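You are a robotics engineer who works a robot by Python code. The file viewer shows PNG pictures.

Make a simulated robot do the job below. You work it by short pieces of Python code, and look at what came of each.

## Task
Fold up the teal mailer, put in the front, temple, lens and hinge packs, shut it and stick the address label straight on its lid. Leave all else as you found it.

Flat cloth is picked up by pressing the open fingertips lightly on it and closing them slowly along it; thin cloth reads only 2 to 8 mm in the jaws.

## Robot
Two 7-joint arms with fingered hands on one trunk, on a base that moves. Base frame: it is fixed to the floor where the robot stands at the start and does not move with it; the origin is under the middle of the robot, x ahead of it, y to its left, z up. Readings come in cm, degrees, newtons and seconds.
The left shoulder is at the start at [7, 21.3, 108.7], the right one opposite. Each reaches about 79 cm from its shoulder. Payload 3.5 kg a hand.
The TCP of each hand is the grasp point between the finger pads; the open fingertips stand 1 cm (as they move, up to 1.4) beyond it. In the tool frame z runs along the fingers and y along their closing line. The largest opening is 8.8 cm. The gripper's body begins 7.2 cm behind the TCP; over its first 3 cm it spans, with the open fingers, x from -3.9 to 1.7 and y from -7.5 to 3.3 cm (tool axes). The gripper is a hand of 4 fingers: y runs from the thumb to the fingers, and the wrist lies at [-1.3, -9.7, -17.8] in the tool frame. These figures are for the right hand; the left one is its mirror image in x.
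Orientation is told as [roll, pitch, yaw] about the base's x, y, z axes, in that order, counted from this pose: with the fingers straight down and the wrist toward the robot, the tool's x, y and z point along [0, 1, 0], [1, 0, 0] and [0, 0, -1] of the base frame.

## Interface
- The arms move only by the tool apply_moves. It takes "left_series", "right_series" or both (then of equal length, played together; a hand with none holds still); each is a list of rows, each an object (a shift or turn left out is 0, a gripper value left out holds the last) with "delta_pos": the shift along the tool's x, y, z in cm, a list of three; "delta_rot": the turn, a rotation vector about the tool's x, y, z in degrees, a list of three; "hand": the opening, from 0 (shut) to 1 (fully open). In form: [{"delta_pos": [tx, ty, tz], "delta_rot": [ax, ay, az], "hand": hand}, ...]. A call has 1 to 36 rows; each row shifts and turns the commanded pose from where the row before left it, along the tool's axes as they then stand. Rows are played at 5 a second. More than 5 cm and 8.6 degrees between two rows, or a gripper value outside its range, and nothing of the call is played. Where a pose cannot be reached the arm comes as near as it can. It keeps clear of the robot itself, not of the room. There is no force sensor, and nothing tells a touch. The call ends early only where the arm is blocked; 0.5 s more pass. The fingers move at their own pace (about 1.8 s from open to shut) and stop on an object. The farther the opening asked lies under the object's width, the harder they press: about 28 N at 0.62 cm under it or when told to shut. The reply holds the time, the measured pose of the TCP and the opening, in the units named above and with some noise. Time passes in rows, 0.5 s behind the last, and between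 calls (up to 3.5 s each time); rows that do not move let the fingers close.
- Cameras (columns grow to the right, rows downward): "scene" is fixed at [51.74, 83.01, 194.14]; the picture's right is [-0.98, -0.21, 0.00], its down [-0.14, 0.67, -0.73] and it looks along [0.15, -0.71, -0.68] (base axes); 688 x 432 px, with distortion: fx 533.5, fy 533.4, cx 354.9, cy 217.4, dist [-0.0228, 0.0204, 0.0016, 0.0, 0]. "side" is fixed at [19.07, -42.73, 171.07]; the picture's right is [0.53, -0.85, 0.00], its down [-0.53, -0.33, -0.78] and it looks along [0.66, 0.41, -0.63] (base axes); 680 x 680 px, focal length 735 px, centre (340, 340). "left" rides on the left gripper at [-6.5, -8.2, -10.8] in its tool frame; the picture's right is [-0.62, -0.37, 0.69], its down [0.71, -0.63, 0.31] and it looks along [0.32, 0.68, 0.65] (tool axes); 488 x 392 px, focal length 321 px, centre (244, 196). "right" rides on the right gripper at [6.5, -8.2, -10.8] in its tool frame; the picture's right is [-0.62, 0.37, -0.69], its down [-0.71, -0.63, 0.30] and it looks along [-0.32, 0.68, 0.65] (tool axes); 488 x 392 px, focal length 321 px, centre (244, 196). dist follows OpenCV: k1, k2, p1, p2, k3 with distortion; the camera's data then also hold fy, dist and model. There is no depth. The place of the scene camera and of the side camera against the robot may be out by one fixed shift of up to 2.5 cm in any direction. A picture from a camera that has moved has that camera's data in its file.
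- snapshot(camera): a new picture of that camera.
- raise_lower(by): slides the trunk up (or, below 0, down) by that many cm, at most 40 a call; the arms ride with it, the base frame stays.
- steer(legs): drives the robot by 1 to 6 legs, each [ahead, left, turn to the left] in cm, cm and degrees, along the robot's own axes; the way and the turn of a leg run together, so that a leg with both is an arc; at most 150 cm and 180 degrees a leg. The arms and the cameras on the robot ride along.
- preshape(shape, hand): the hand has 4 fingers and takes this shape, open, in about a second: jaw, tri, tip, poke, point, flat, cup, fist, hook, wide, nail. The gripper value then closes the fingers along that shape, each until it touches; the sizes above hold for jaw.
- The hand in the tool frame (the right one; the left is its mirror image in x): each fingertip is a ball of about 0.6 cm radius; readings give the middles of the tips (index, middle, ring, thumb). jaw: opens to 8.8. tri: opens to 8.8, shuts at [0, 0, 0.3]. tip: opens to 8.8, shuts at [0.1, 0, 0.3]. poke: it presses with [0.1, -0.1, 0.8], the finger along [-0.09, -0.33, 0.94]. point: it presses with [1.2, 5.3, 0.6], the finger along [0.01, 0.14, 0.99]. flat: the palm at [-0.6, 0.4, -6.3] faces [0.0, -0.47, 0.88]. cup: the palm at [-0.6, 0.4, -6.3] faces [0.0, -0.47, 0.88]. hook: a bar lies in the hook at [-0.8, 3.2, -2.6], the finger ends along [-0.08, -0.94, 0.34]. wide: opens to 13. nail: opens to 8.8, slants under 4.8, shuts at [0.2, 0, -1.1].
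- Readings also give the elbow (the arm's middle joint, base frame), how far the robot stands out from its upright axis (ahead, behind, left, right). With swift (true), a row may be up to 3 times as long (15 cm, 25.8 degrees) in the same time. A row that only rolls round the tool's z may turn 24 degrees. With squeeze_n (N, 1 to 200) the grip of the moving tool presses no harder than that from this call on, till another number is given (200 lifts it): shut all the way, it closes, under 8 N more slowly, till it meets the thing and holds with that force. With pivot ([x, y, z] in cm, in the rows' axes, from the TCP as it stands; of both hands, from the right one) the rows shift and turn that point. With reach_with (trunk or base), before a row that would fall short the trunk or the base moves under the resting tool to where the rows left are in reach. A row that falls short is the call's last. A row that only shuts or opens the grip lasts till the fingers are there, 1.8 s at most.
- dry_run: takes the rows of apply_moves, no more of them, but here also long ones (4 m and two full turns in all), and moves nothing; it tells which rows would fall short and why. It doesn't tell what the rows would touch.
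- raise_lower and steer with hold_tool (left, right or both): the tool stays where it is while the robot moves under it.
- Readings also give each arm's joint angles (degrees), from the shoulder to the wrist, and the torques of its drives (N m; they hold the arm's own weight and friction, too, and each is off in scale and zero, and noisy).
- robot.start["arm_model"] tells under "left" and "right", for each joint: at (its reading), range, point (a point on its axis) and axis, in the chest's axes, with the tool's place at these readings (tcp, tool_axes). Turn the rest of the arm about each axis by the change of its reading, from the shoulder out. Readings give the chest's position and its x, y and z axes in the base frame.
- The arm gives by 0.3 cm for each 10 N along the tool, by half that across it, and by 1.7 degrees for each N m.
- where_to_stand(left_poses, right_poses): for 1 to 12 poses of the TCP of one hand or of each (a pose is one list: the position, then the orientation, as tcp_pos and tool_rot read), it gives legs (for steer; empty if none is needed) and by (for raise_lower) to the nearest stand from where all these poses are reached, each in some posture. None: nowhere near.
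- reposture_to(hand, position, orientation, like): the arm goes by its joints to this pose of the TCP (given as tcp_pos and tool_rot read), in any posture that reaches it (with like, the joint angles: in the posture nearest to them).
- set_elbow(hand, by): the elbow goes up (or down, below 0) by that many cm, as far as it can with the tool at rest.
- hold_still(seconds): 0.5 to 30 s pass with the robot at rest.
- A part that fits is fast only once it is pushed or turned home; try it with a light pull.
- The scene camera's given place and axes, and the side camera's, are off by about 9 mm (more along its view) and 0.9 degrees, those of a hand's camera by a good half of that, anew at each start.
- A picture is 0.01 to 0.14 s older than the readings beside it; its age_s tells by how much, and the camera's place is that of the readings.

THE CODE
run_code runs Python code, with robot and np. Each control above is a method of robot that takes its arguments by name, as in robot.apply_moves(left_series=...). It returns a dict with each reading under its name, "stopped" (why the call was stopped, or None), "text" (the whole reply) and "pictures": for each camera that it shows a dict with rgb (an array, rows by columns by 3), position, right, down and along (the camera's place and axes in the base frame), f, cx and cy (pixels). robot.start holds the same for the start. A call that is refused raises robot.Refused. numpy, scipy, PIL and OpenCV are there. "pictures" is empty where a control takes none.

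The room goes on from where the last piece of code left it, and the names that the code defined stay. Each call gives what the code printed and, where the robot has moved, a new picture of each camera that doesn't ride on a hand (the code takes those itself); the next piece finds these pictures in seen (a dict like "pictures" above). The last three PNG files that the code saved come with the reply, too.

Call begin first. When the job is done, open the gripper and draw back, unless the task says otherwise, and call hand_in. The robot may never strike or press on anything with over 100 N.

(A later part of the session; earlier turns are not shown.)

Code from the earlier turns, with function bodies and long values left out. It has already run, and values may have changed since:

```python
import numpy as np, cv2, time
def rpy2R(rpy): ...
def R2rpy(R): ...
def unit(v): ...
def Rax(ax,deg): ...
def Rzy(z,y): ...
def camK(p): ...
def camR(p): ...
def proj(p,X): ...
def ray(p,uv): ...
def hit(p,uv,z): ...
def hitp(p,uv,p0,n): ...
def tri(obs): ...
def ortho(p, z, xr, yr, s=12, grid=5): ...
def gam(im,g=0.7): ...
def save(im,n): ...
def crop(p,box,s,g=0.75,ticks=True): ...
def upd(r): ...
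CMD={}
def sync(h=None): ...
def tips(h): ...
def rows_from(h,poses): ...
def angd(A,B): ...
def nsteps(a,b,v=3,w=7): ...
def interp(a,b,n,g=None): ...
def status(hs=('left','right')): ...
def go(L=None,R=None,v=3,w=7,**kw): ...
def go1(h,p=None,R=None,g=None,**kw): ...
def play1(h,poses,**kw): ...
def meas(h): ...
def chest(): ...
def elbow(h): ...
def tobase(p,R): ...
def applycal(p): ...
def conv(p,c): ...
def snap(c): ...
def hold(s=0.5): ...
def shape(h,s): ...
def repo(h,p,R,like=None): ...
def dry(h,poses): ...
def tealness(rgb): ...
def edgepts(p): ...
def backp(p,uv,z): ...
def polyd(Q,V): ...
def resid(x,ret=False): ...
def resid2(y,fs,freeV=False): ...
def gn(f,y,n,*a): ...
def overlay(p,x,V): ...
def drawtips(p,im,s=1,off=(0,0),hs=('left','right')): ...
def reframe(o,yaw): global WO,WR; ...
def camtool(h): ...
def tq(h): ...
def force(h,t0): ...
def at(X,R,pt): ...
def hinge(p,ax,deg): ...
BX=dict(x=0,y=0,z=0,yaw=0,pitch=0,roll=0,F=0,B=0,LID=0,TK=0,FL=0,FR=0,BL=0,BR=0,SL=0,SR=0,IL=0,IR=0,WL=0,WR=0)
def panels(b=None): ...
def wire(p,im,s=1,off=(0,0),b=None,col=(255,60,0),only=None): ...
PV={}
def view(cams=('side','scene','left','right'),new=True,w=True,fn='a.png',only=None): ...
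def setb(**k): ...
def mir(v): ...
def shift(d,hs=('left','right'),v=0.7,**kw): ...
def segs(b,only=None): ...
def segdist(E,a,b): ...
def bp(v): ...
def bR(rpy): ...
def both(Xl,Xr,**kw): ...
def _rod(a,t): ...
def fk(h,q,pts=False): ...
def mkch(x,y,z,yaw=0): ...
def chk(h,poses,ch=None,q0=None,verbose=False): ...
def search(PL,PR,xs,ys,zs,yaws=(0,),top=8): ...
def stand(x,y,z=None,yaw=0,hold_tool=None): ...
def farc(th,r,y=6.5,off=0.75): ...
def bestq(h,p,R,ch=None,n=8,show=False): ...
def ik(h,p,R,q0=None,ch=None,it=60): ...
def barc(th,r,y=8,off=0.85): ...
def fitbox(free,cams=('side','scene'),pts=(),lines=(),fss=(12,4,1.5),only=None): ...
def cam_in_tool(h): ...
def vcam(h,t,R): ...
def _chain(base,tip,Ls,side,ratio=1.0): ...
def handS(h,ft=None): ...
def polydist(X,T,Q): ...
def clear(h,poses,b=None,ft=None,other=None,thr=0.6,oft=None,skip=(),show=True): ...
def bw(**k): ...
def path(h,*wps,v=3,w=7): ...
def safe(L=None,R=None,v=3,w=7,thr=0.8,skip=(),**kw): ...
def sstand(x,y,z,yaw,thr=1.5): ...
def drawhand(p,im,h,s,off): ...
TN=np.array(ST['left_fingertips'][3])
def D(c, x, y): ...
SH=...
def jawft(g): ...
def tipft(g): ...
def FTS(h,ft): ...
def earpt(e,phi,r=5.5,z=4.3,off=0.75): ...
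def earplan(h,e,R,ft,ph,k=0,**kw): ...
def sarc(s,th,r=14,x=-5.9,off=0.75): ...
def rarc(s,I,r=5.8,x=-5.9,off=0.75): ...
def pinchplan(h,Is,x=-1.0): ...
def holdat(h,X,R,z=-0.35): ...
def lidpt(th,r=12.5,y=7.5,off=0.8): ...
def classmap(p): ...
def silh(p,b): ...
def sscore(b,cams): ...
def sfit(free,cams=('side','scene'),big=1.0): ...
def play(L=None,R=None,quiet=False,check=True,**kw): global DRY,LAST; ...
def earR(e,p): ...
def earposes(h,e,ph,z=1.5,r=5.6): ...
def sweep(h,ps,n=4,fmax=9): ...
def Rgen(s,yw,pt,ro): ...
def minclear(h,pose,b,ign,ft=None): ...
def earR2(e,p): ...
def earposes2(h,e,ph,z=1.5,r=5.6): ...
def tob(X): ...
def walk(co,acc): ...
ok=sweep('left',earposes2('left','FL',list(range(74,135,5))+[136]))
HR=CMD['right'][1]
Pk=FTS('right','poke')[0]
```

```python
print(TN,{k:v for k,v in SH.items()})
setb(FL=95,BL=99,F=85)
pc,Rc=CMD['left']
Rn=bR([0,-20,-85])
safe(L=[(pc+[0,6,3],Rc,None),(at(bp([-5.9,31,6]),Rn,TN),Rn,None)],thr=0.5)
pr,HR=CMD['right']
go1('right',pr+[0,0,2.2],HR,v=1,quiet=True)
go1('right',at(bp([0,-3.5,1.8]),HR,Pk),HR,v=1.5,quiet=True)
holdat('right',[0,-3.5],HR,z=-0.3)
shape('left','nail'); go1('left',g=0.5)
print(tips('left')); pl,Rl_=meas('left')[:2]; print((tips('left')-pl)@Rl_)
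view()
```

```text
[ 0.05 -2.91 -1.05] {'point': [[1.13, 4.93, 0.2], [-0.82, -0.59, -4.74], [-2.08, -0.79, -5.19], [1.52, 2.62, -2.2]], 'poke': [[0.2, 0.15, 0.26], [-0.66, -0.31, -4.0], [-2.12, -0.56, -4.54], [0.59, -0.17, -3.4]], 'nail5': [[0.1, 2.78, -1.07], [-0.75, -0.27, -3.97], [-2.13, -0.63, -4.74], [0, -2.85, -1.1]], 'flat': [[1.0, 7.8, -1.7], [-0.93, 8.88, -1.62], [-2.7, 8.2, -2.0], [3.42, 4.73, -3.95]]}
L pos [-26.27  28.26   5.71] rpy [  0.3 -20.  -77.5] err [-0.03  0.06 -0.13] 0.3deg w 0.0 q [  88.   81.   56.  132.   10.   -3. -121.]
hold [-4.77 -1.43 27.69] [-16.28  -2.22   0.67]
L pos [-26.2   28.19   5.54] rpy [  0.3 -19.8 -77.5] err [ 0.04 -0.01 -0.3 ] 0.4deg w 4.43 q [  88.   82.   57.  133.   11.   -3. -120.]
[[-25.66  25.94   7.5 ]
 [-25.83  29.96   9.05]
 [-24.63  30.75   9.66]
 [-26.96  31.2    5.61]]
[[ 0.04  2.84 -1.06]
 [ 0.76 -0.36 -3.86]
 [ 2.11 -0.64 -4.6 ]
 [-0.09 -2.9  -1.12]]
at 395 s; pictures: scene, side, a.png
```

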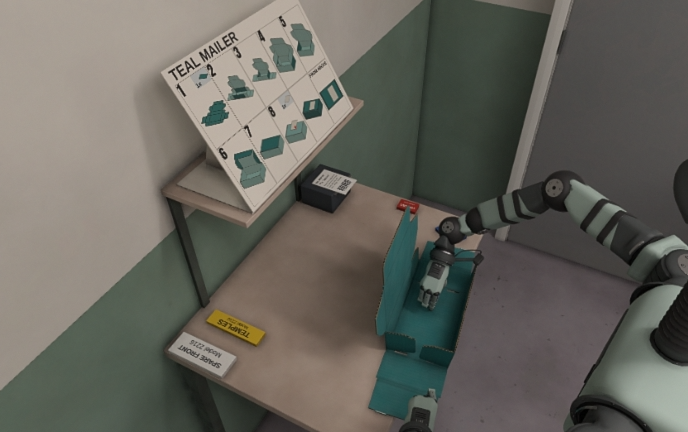

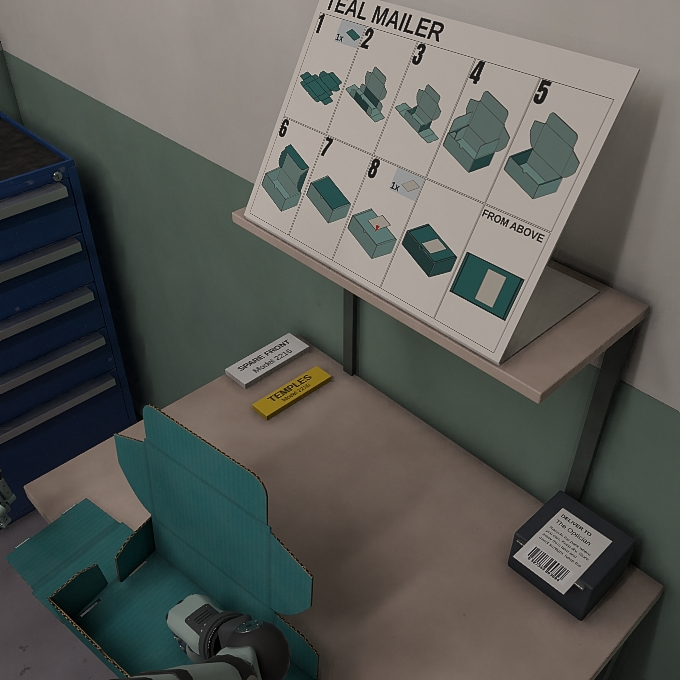

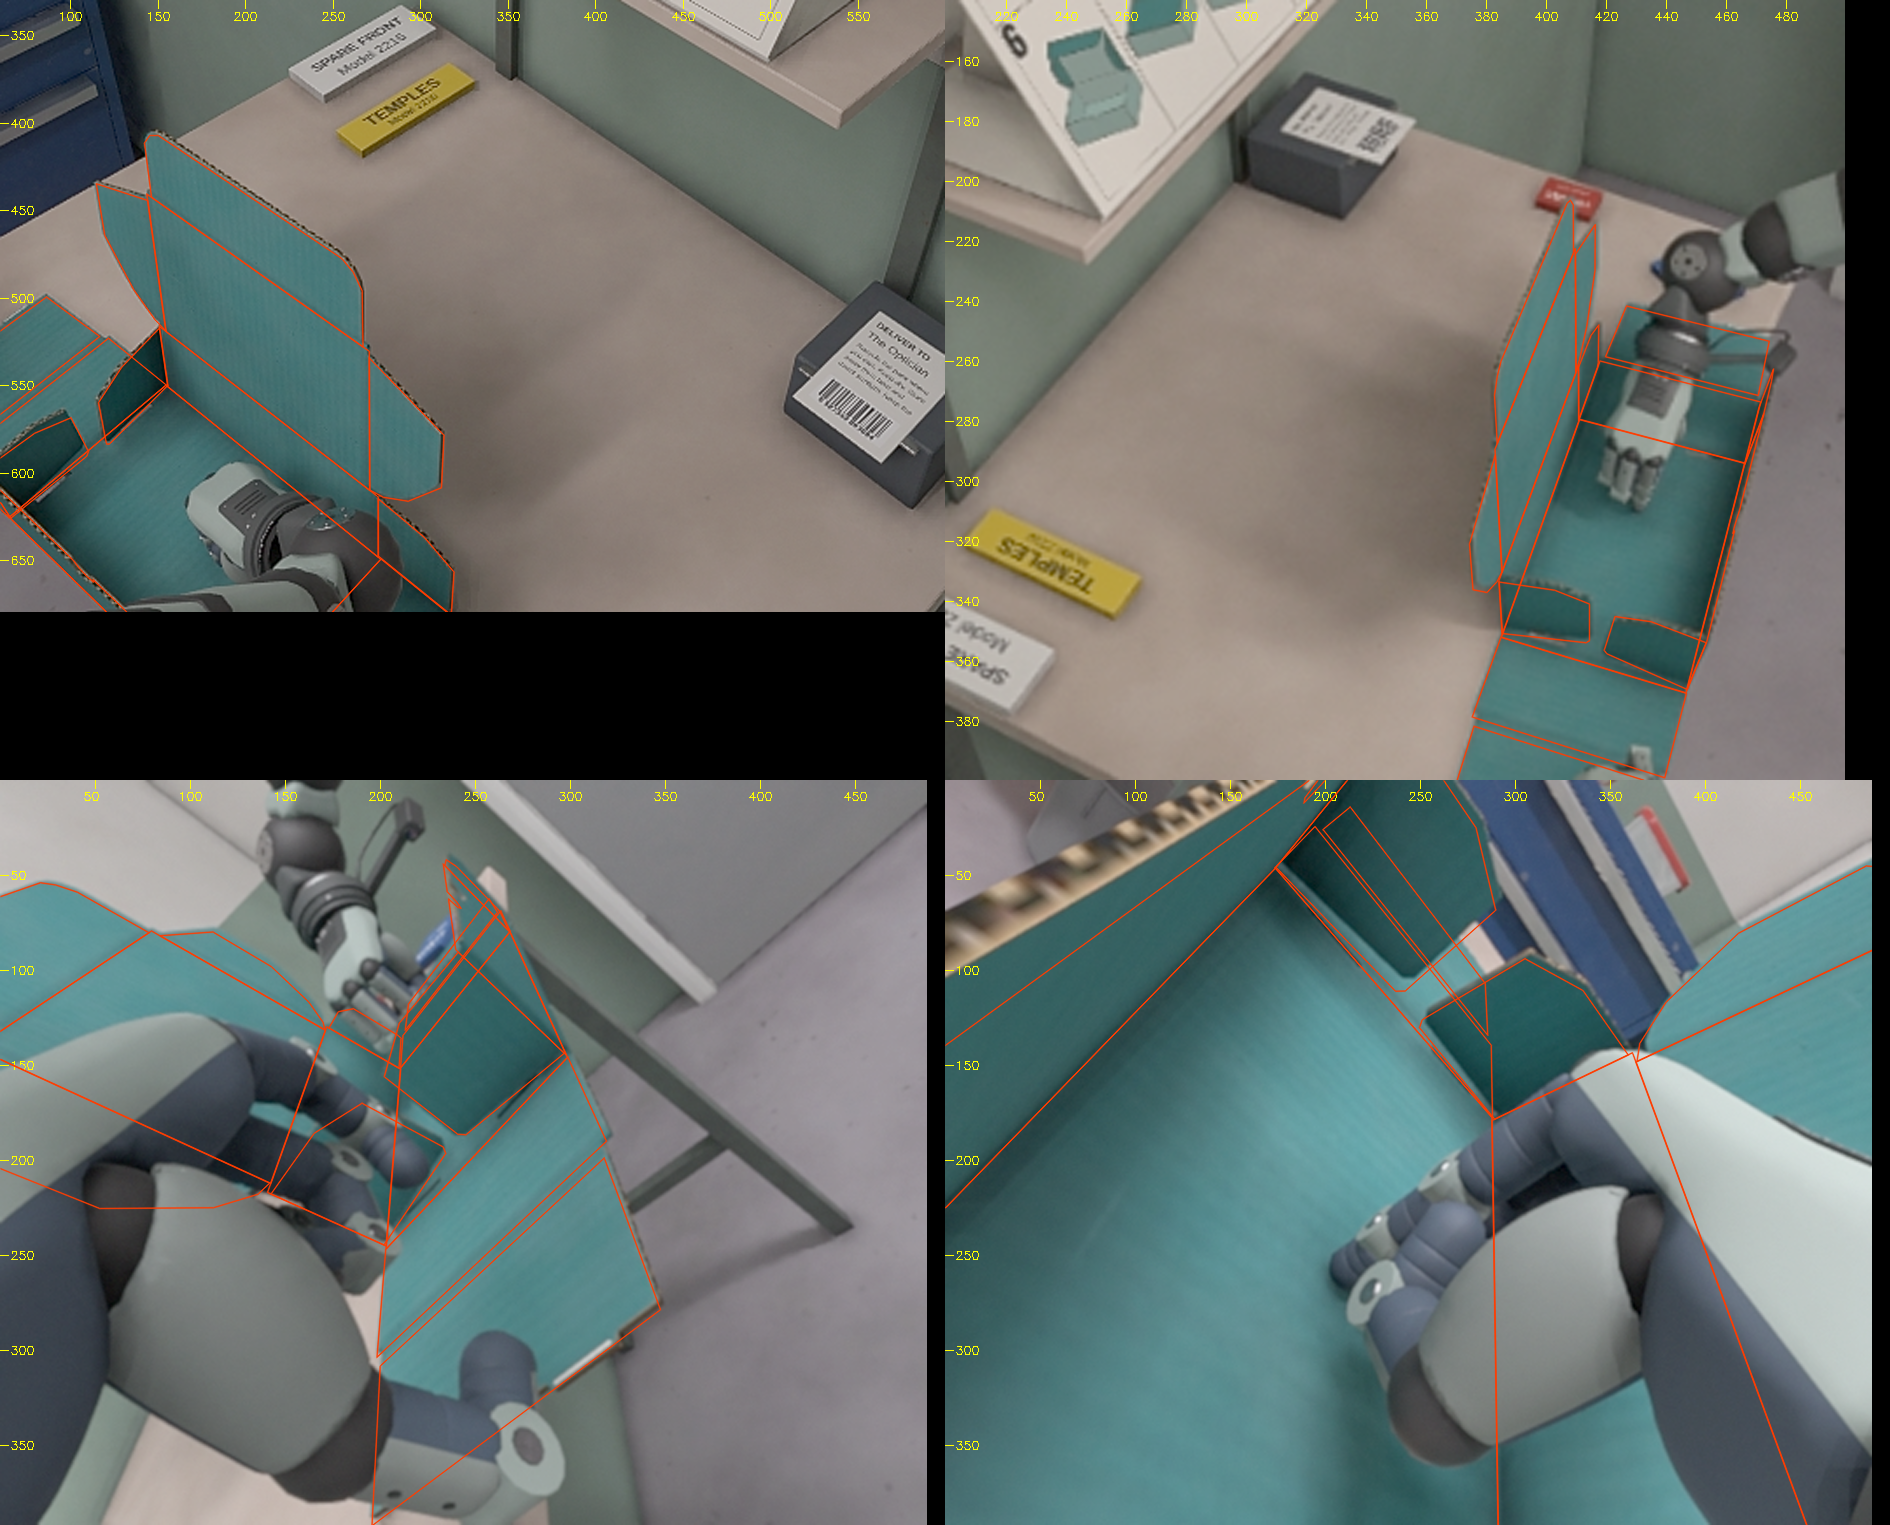

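```python
TN=np.array([-0.05,-2.9,-1.1])
ftn=FTS('left','nail5')
def sideR(s,pt,yw=85): return bR([0,pt,-s*yw])
for th,pt in((0,-20),(0,-30),(15,-25),(30,-25),(45,-25),(60,-20),(75,-15),(90,-10),(90,-20)):
    Rs=sideR(1,pt); ps=[(at(sarc(1,th,r=14.2),Rs,TN),Rs)]
    res=clear('left',ps,dict(BX,SL=th),ft=ftn,thr=1.5,show=False)
    print(th,pt,round(chk('left',ps)),{k:round(float(v[0]),1) for k,v in res.items()})
for I,pt in((15,-10),(30,-10),(45,-10),(60,-5),(75,0),(90,0),(90,10),(105,10),(120,20)):
    Rs=sideR(1,pt); ps=[(at(rarc(1,I,r=6.0),Rs,TN),Rs)]
    res=clear('left',ps,dict(BX,SL=90,IL=I),ft=ftn,thr=1.5,show=False)
    print('I',I,pt,round(chk('left',ps)),{k:round(float(v[0]),1) for k,v in res.items()})
Is=[0,30,60,90,110,135,160,180]
pp_,fts=pinchplan('left',Is)
for I,p_,f_ in zip(Is,pp_,fts):
    res=clear('left',[p_],dict(BX,SL=90,IL=I),ft=f_,thr=1.5,show=False)
    print('P',I,p_[0].round(1),round(p_[2],2),round(chk('left',[p_])),{k:round(float(v[0]),1) for k,v in res.items()})
save(crop(PV['left'],(250,230,370,350),7),'a.png')
```

```text
0 -20 22 {('SL', 'index'): 1.1, ('SL', 'indextip'): 1.1, ('IL', 'index'): 1.0, ('IL', 'indextip'): 0.3, ('IL', 'middle'): 0.7, ('IL', 'ring'): 1.3, ('IL', 'thumbbase'): 1.5, ('IL', 'thumb'): 0.1, ('IL', 'thumbtip'): 0.1}
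0 -30 26 {('IL', 'indextip'): 1.2, ('IL', 'middle'): 1.0, ('IL', 'thumb'): 0.3, ('IL', 'thumbtip'): 0.1}
15 -25 18 {('IL', 'middle'): 1.3, ('IL', 'thumb'): 0.4, ('IL', 'thumbtip'): 0.1}
30 -25 14 {('IL', 'middle'): 1.5, ('IL', 'ring'): 1.5, ('IL', 'thumb'): 0.7, ('IL', 'thumbtip'): 0.1}
45 -25 11 {('IL', 'middle'): 1.5, ('IL', 'ring'): 1.3, ('IL', 'thumb'): 0.9, ('IL', 'thumbtip'): 0.1}
60 -20 11 {('IL', 'middle'): 1.4, ('IL', 'ring'): 1.2, ('IL', 'thumb'): 0.9, ('IL', 'thumbtip'): 0.0}
75 -15 14 {('IL', 'middle'): 1.2, ('IL', 'ring'): 1.1, ('IL', 'thumb'): 1.0, ('IL', 'thumbtip'): 0.0}
90 -10 20 {('IL', 'middle'): 1.1, ('IL', 'ring'): 1.1, ('IL', 'thumb'): 1.0, ('IL', 'thumbtip'): -0.0}
90 -20 17 {('IL', 'middle'): 1.1, ('IL', 'ring'): 1.2, ('IL', 'thumb'): 1.0, ('IL', 'thumbtip'): -0.0}
I 15 -10 23 {('IL', 'middle'): 1.0, ('IL', 'ring'): 1.2, ('IL', 'thumb'): 1.0, ('IL', 'thumbtip'): -0.0}
I 30 -10 26 {('IL', 'middle'): 1.1, ('IL', 'ring'): 1.4, ('IL', 'thumb'): 0.9, ('IL', 'thumbtip'): -0.1}
I 45 -10 28 {('IL', 'middle'): 1.3, ('IL', 'thumb'): 0.8, ('IL', 'thumbtip'): -0.1}
I 60 -5 34 {('IL', 'middle'): 1.4, ('IL', 'thumb'): 0.6, ('IL', 'thumbtip'): -0.1}
I 75 0 37 {('IL', 'thumb'): 0.5, ('IL', 'thumbtip'): -0.1}
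I 90 0 36 {('IL', 'thumb'): 0.3, ('IL', 'thumbtip'): -0.1}
I 90 10 28 {('IL', 'thumb'): 0.4, ('IL', 'thumbtip'): -0.1}
I 105 10 28 {('F', 'thumb'): 1.3, ('F', 'thumbtip'): 1.5, ('IL', 'thumb'): 0.2, ('IL', 'thumbtip'): -0.1}
I 120 20 20 {('F', 'index'): 1.3, ('F', 'thumb'): 1.1, ('F', 'thumbtip'): 1.3, ('IL', 'thumb'): 0.1, ('IL', 'thumbtip'): -0.1, ('hand:index', 'ring'): 1.4}
P 0 [-19.9  16.7  11. ] 0.75 27 {('IL', 'index'): 0.3, ('IL', 'indextip'): 0.0, ('IL', 'middle'): -0.1, ('IL', 'middletip'): -0.0, ('IL', 'ring'): 0.2, ('IL', 'ringtip'): 0.2}
P 30 [-19.6  13.8  10.8] 0.75 28 {('IL', 'index'): 0.7, ('IL', 'indextip'): -0.0, ('IL', 'middle'): 0.4, ('IL', 'middletip'): -0.1, ('IL', 'ring'): 0.8, ('IL', 'ringtip'): 0.2}
P 60 [-19.2  11.5   9.1] 0.75 32 {('SL', 'thumbtip'): 1.0, ('IL', 'index'): 1.1, ('IL', 'indextip'): -0.1, ('IL', 'middle'): 0.9, ('IL', 'middletip'): -0.1, ('IL', 'ring'): 1.2, ('IL', 'ringtip'): 0.2}
P 90 [-19.1  10.4   7. ] 0.72 34 {('FL', 'thumbtip'): 1.0, ('SL', 'thumb'): 1.0, ('SL', 'thumbtip'): 0.1, ('IL', 'index'): 1.1, ('IL', 'indextip'): -0.1, ('IL', 'middle'): 1.1, ('IL', 'middletip'): -0.1, ('IL', 'ring'): 1.3, ('IL', 'ringtip'): 0.1}
P 110 [-19.1  10.4   5.7] 0.66 35 {('FL', 'thumbtip'): 0.9, ('SL', 'thumb'): 0.9, ('SL', 'thumbtip'): 0.1, ('IL', 'index'): 1.1, ('IL', 'indextip'): -0.1, ('IL', 'middle'): 1.2, ('IL', 'middletip'): -0.1, ('IL', 'ring'): 1.3, ('IL', 'ringtip'): 0.1}
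P 135 [-19.1  10.8   4.2] 0.52 39 {('FL', 'thumbtip'): 0.9, ('SL', 'thumbbase'): 1.1, ('SL', 'thumb'): 0.8, ('SL', 'thumbtip'): 0.1, ('IL', 'index'): 1.2, ('IL', 'indextip'): -0.1, ('IL', 'middle'): 1.2, ('IL', 'middletip'): -0.1, ('IL', 'ring'): 1.3, ('IL', 'ringtip'): 0.1}
P 160 [-19.3  11.8   3.1] 0.3 39 {('FL', 'thumbtip'): 0.9, ('BL', 'middletip'): 1.2, ('BL', 'ringtip'): 1.1, ('SL', 'thumbbase'): 1.0, ('SL', 'thumb'): 0.8, ('SL', 'thumbtip'): 0.1, ('IL', 'index'): 1.1, ('IL', 'indextip'): -0.0, ('IL', 'middle'): 1.3, ('IL', 'middletip'): -0.0, ('IL', 'ring'): 1.2, ('IL', 'ringtip'): 0.1}
P 180 [-19.4  12.6   2.9] 0.11 38 {('FL', 'index'): 0.8, ('FL', 'indextip'): -0.1, ('FL', 'middle'): 1.2, ('FL', 'middletip'): 0.2, ('FL', 'ringtip'): 1.5, ('FL', 'thumbtip'): 0.9, ('BL', 'middle'): 0.9, ('BL', 'middletip'): 0.2, ('BL', 'ring'): 0.5, ('BL', 'ringtip'): -0.5, ('SL', 'indextip'): 0.7, ('SL', 'middletip'): 0.7, ('SL', 'ringtip'): 0.7, ('SL', 'thumbbase'): 1.3, ('SL', 'thumb'): 0.9, ('SL', 'thumbtip'): 0.1, ('IL', 'index'): 0.9, ('IL', 'indextip'): 0.0, ('IL', 'middle'): 1.2, ('IL', 'middletip'): 0.0, ('IL', 'ring'): 1.0, ('IL', 'ringtip'): 0.0, ('IL', 'thumbtip'): 0.8}
at 395 s; pictures: a.png
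```

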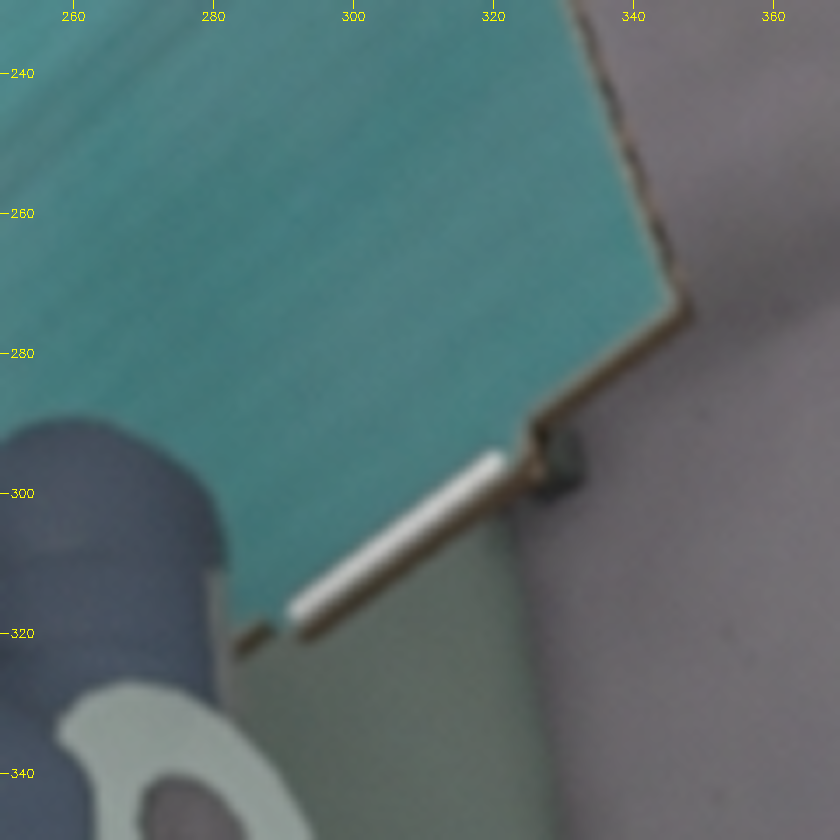

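```python
Rs=sideR(1,-28)
safe(L=[(at(bp([-5.9,29.0,2]),Rs,TN),Rs,None),(at(bp([-5.9,28.8,-1.25]),Rs,TN),Rs,None)],thr=0.5,v=2)
go1('left',at(bp([-5.9,26.05,-1.2]),Rs,TN),Rs,v=0.7)
def liftposes(s,ths,r=14.2,x=-5.9,yw=85):
    out=[]
    for th in ths:
        Rs=sideR(s,np.interp(th,[0,45,90],[-28,-22,-10]),yw); out.append((at(sarc(s,th,r=r,x=x),Rs,TN*[s,1,1]),Rs))
    return out
sweep('left',liftposes(1,np.arange(0,31,3.75)))
setb(SL=30); view()
```

```text
L pos [-25.64  25.78  -1.22] rpy [  0.2 -27.9 -77.6] err [ 0.21 -0.28 -0.19] 0.3deg w 4.43 q [  73.   69.   51.  119.  -14.   -9. -128.]
L pos [-25.32  23.27  -1.07] rpy [  0.3 -27.8 -77.5] err [ 0.15 -0.06 -0.09] 0.4deg w 4.43 q [  73.   65.   52.  119.  -15.   -5. -126.]
4 err [ 0.21  0.04 -0.06] 0.3 F [-1.58  3.28  2.12] | 8 err [ 0.26  0.05 -0.06] 0.4 F [-4.31  9.29  5.82] | 12 err [ 0.31 -0.03 -0.07] 0.4 F [-4.12 10.16  5.25] |
at 401 s; pictures: scene, side, a.png
```

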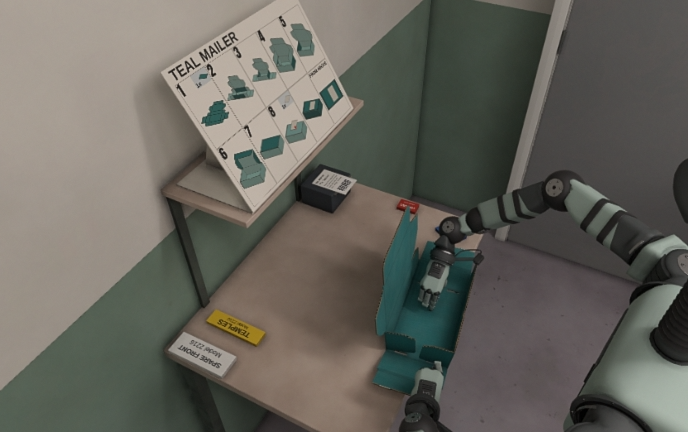

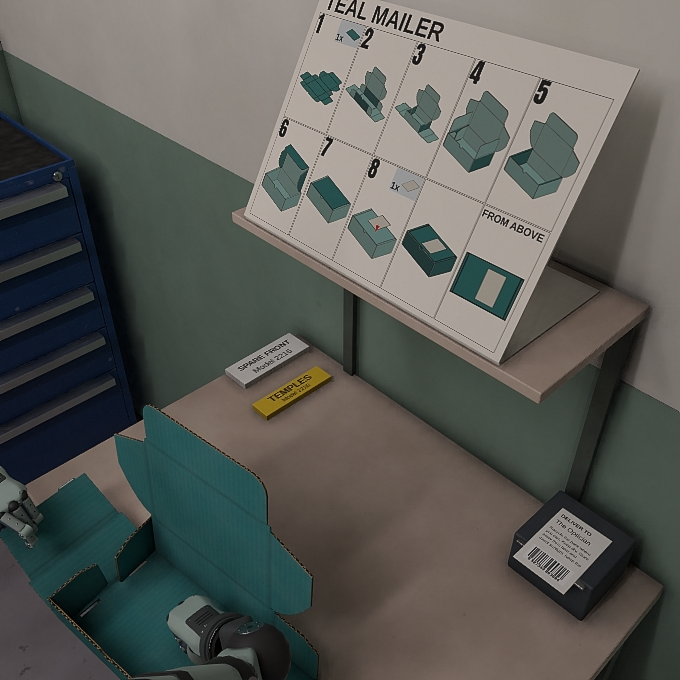

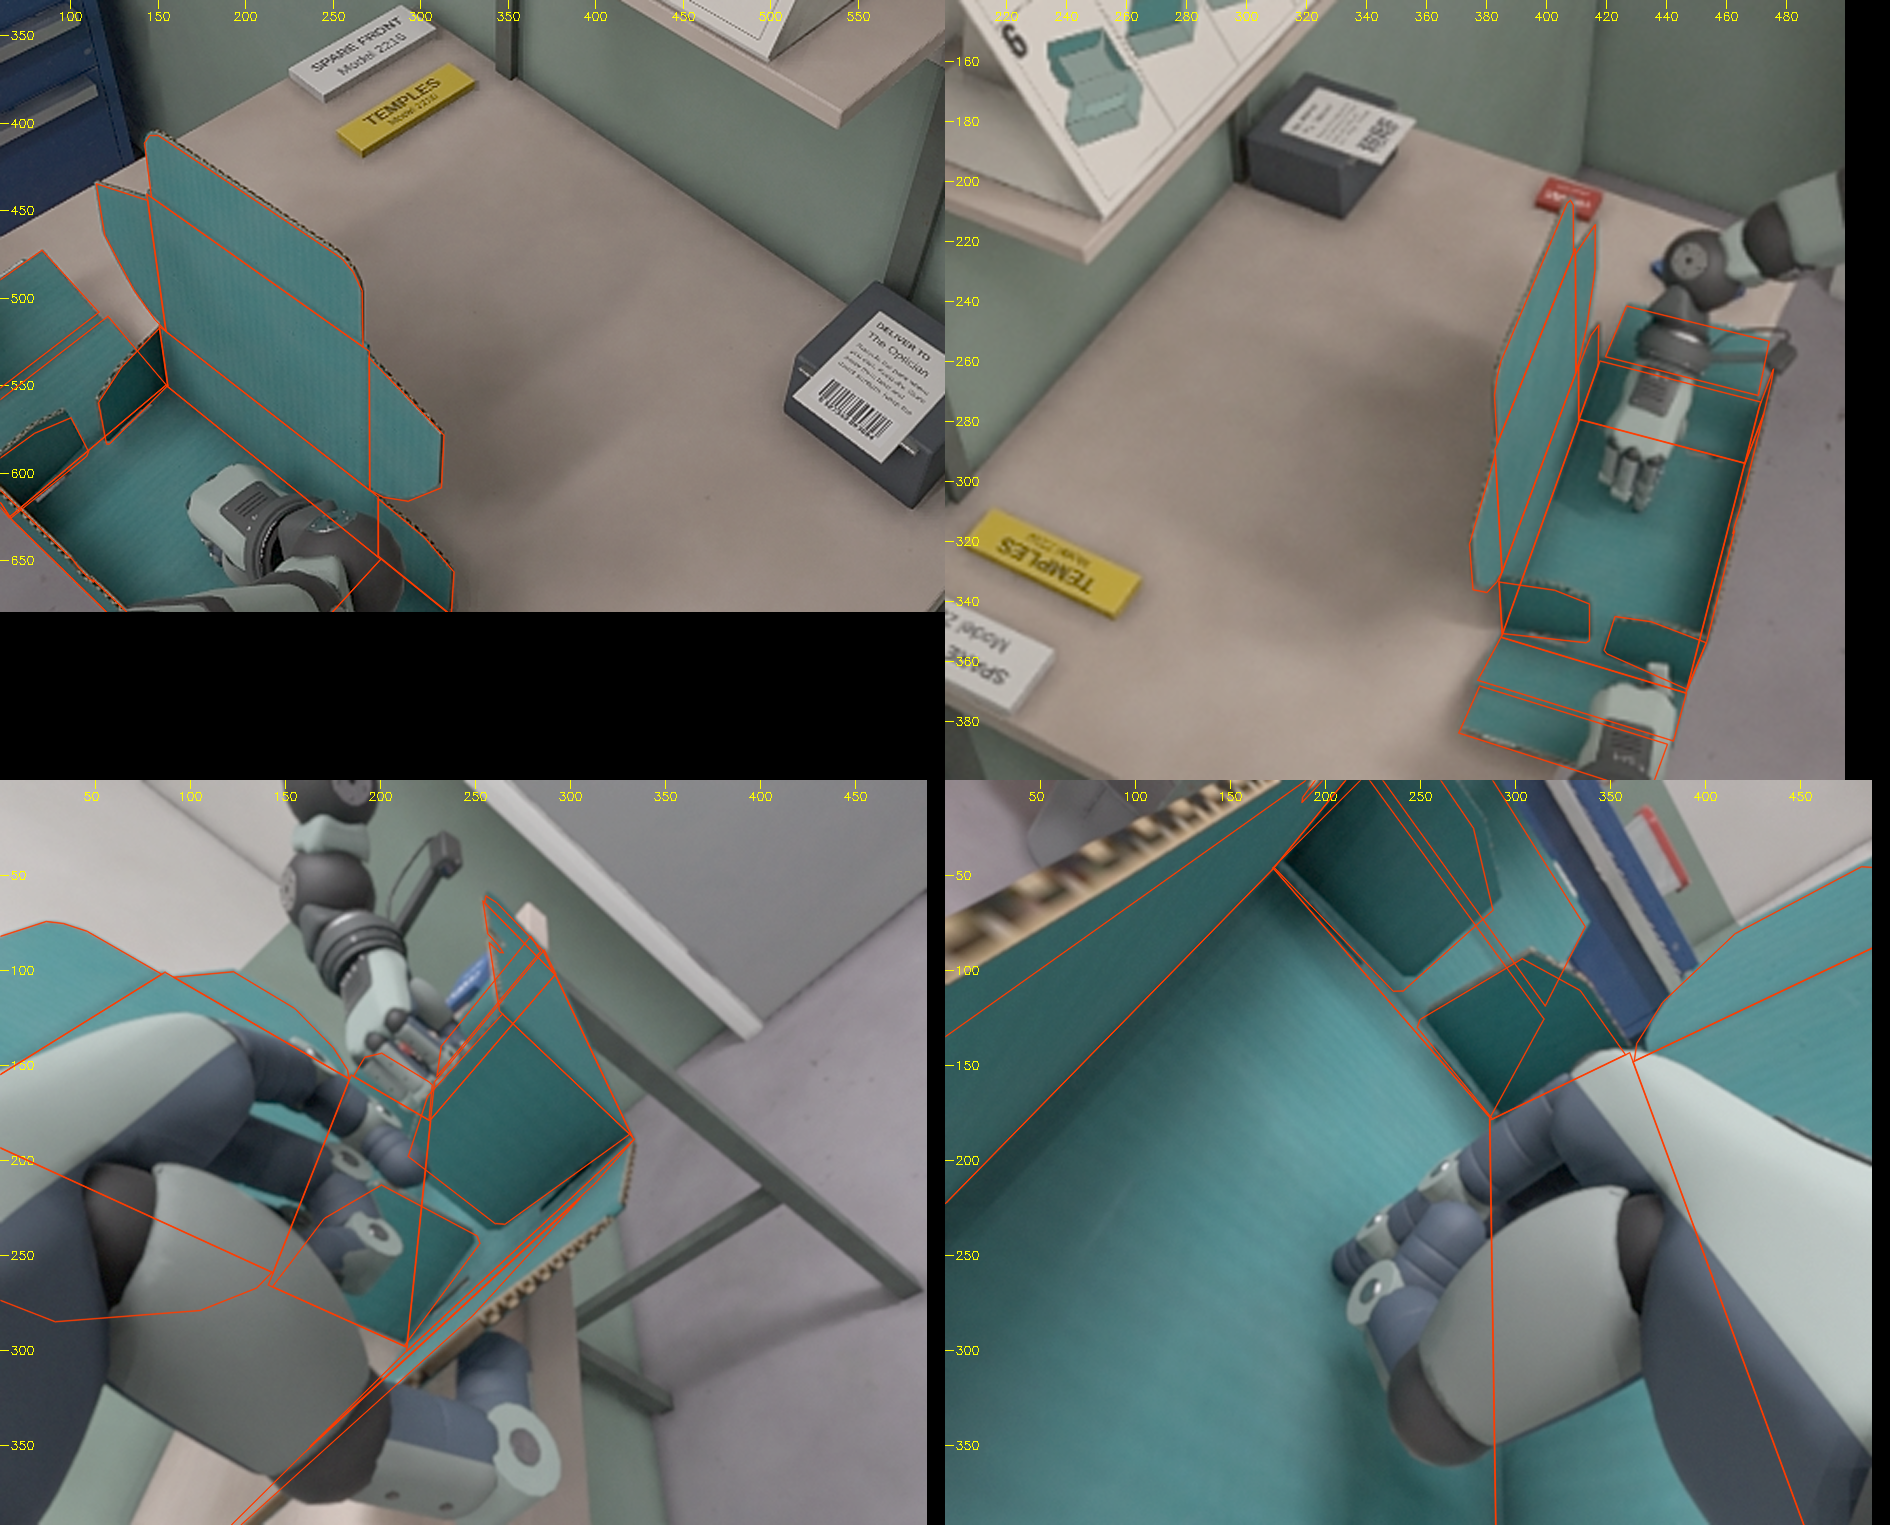

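```python
sweep('left',liftposes(1,np.arange(34,71,4),r=13.9))
setb(SL=68); view(fn='b.png')
sweep('left',liftposes(1,np.arange(74,91,4),r=13.8))
setb(SL=88); view()
```

```text
4 err [-0.02 -0.08  0.01] 0.3 F [-3.15  3.87  2.79] | 8 err [ 0.12 -0.11  0.01] 0.5 F [-4.97  3.    0.34] | 12 err [-0.08 -0.09  0.04] 0.4 F [-6.26  6.2   2.79] | 
4 err [ 0.25  0.02 -0.13] 0.2 F [-4.31  0.98  0.92] | 8 err [ 0.16 -0.21 -0.04] 0.4 F [-3.86  1.37 -0.54] |
at 407 s; pictures: scene, side, b.png, a.png
```

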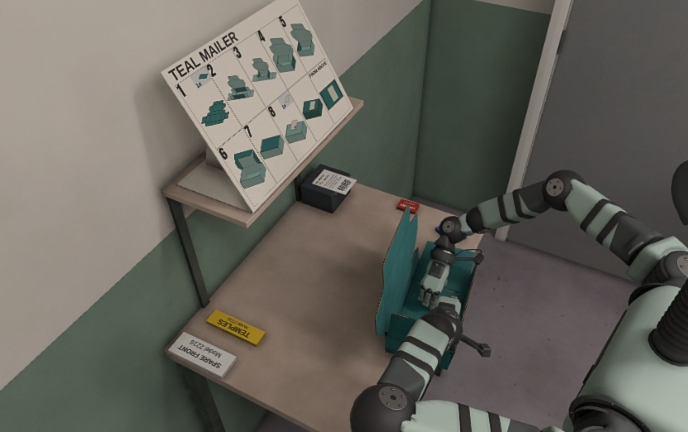

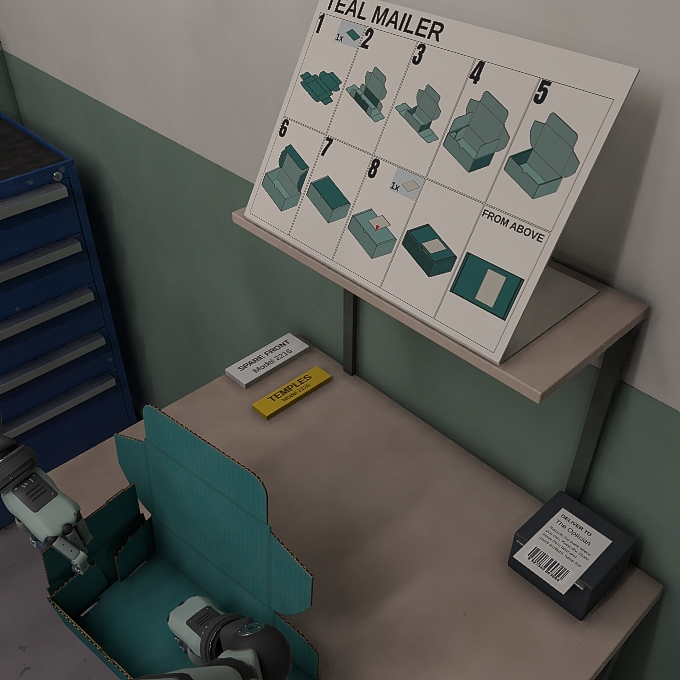

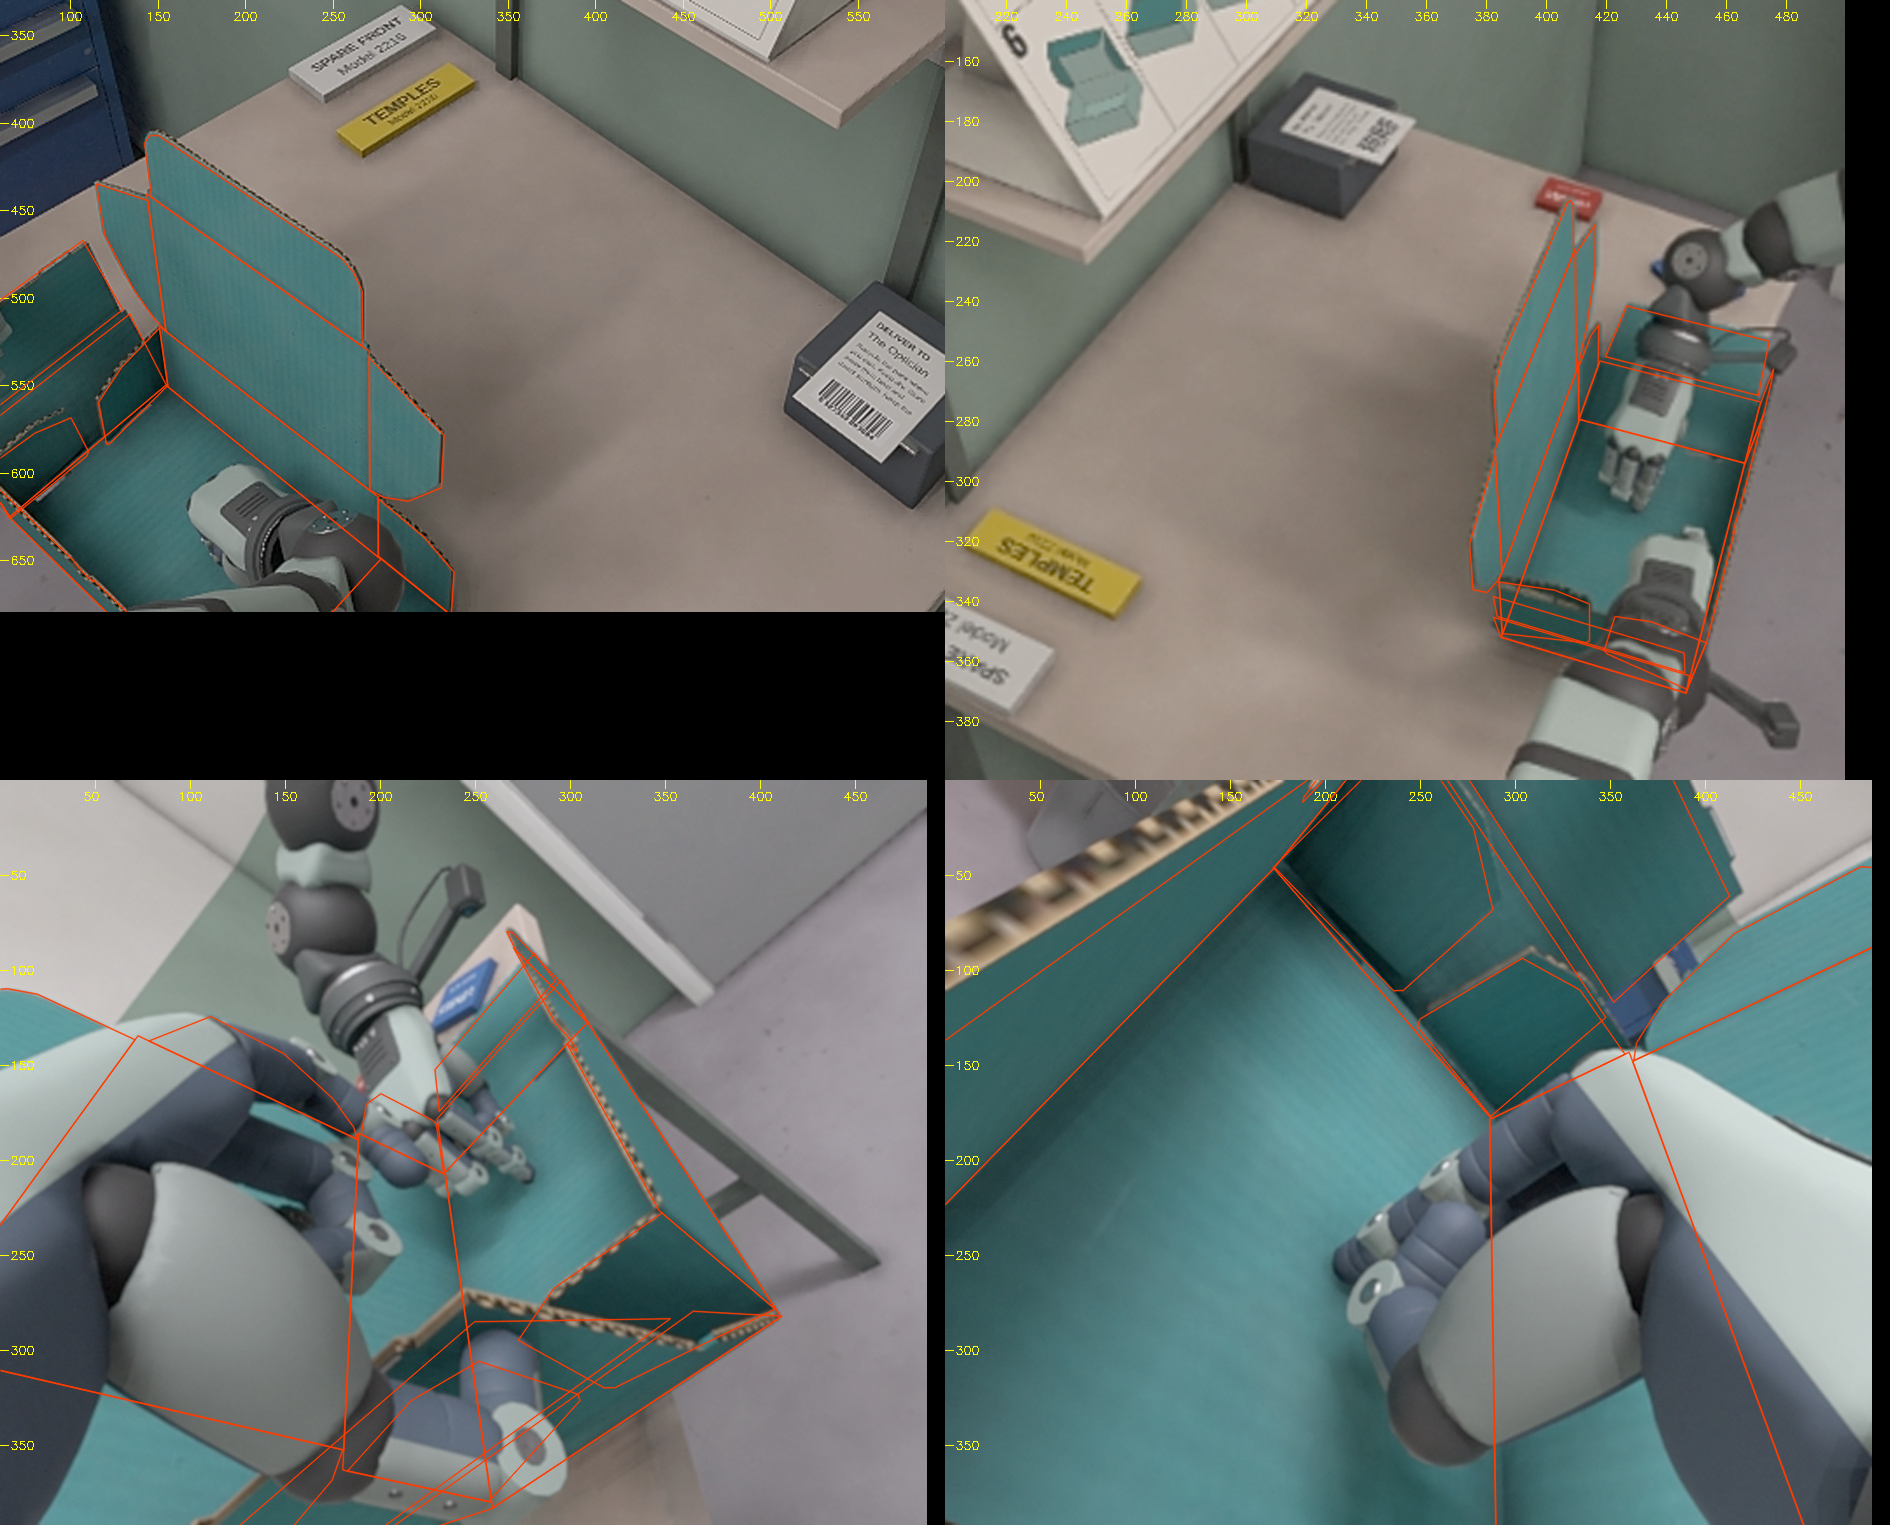

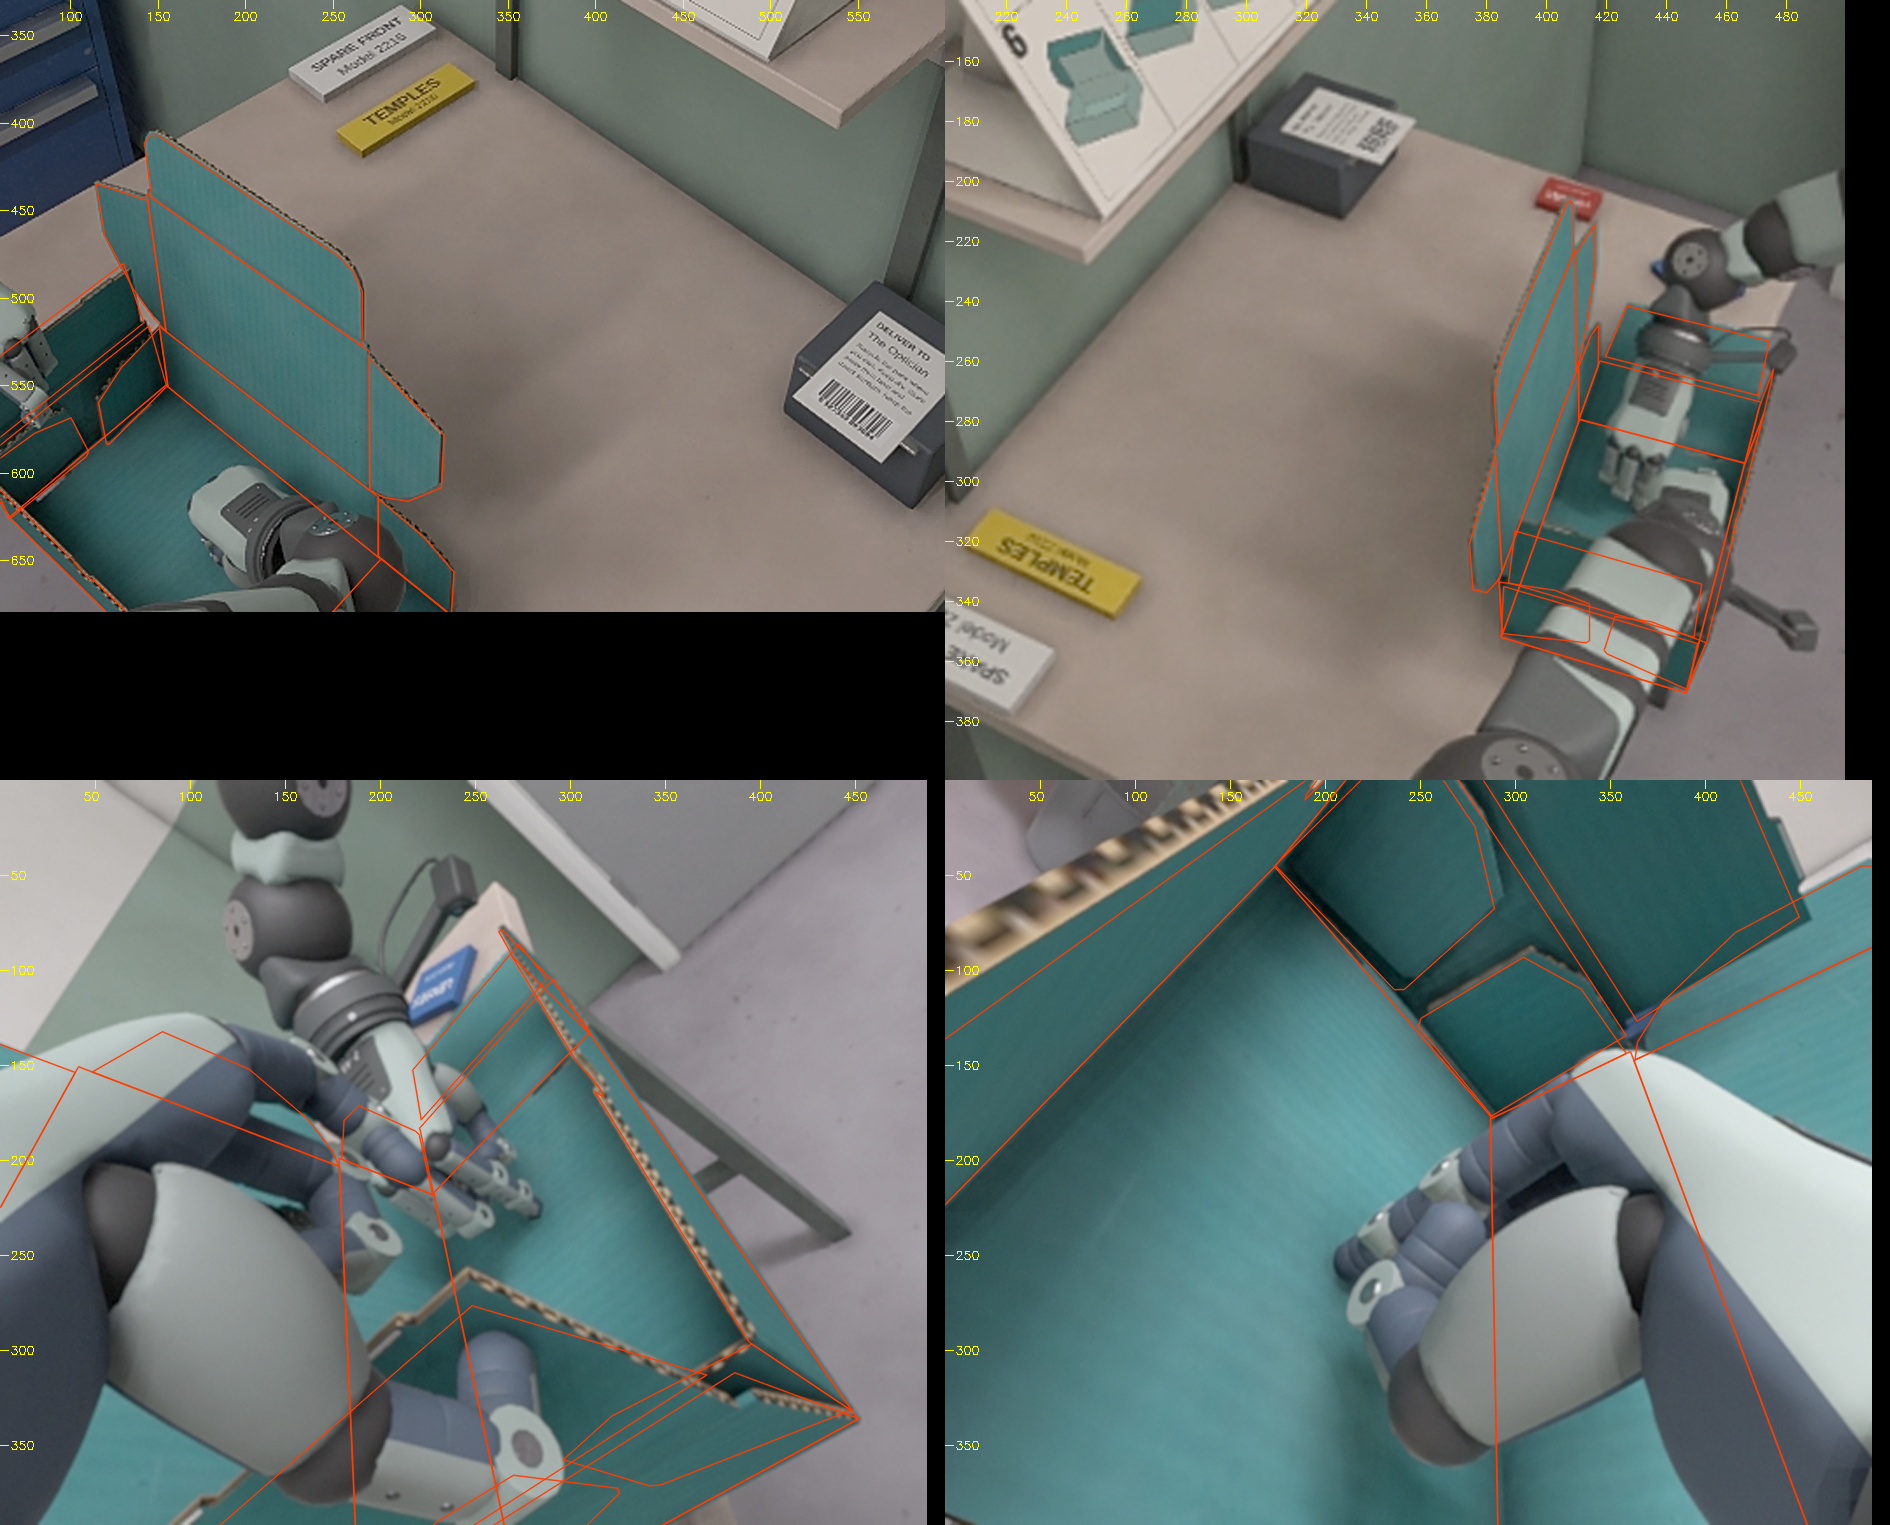

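```python
def rollposes(s,Is,r=5.5,x=-5.6,yw=85):
    out=[]
    for I in Is:
        Rs=sideR(s,np.interp(I,[0,45,90,120],[-10,-8,5,15]),yw); out.append((at(rarc(s,I,r=r,x=x),Rs,TN*[s,1,1]),Rs))
    return out
sweep('left',rollposes(1,np.arange(8,57,6)))
setb(SL=88,IL=58); view(fn='b.png')
sweep('left',rollposes(1,np.arange(62,93,6)))
setb(SL=88,IL=92); view()
```

```text
4 err [ 0.09 -0.09 -0.22] 0.4 F [ 0.98 -3.39 -3.08] | 8 err [ 0.04 -0.05 -0.2 ] 0.5 F [-0.27 -2.44 -2.21] | 12 err [ 0.07 -0.16 -0.19] 0.5 F [-0.4  -2.1  -0.96] | 
4 err [ 0.04 -0.08 -0.11] 0.3 F [-0.99 -3.58 -2.62] | 8 err [ 0.19 -0.01 -0.06] 0.3 F [-0.64 -2.95 -1.75] |
at 412 s; pictures: scene, side, b.png, a.png
```

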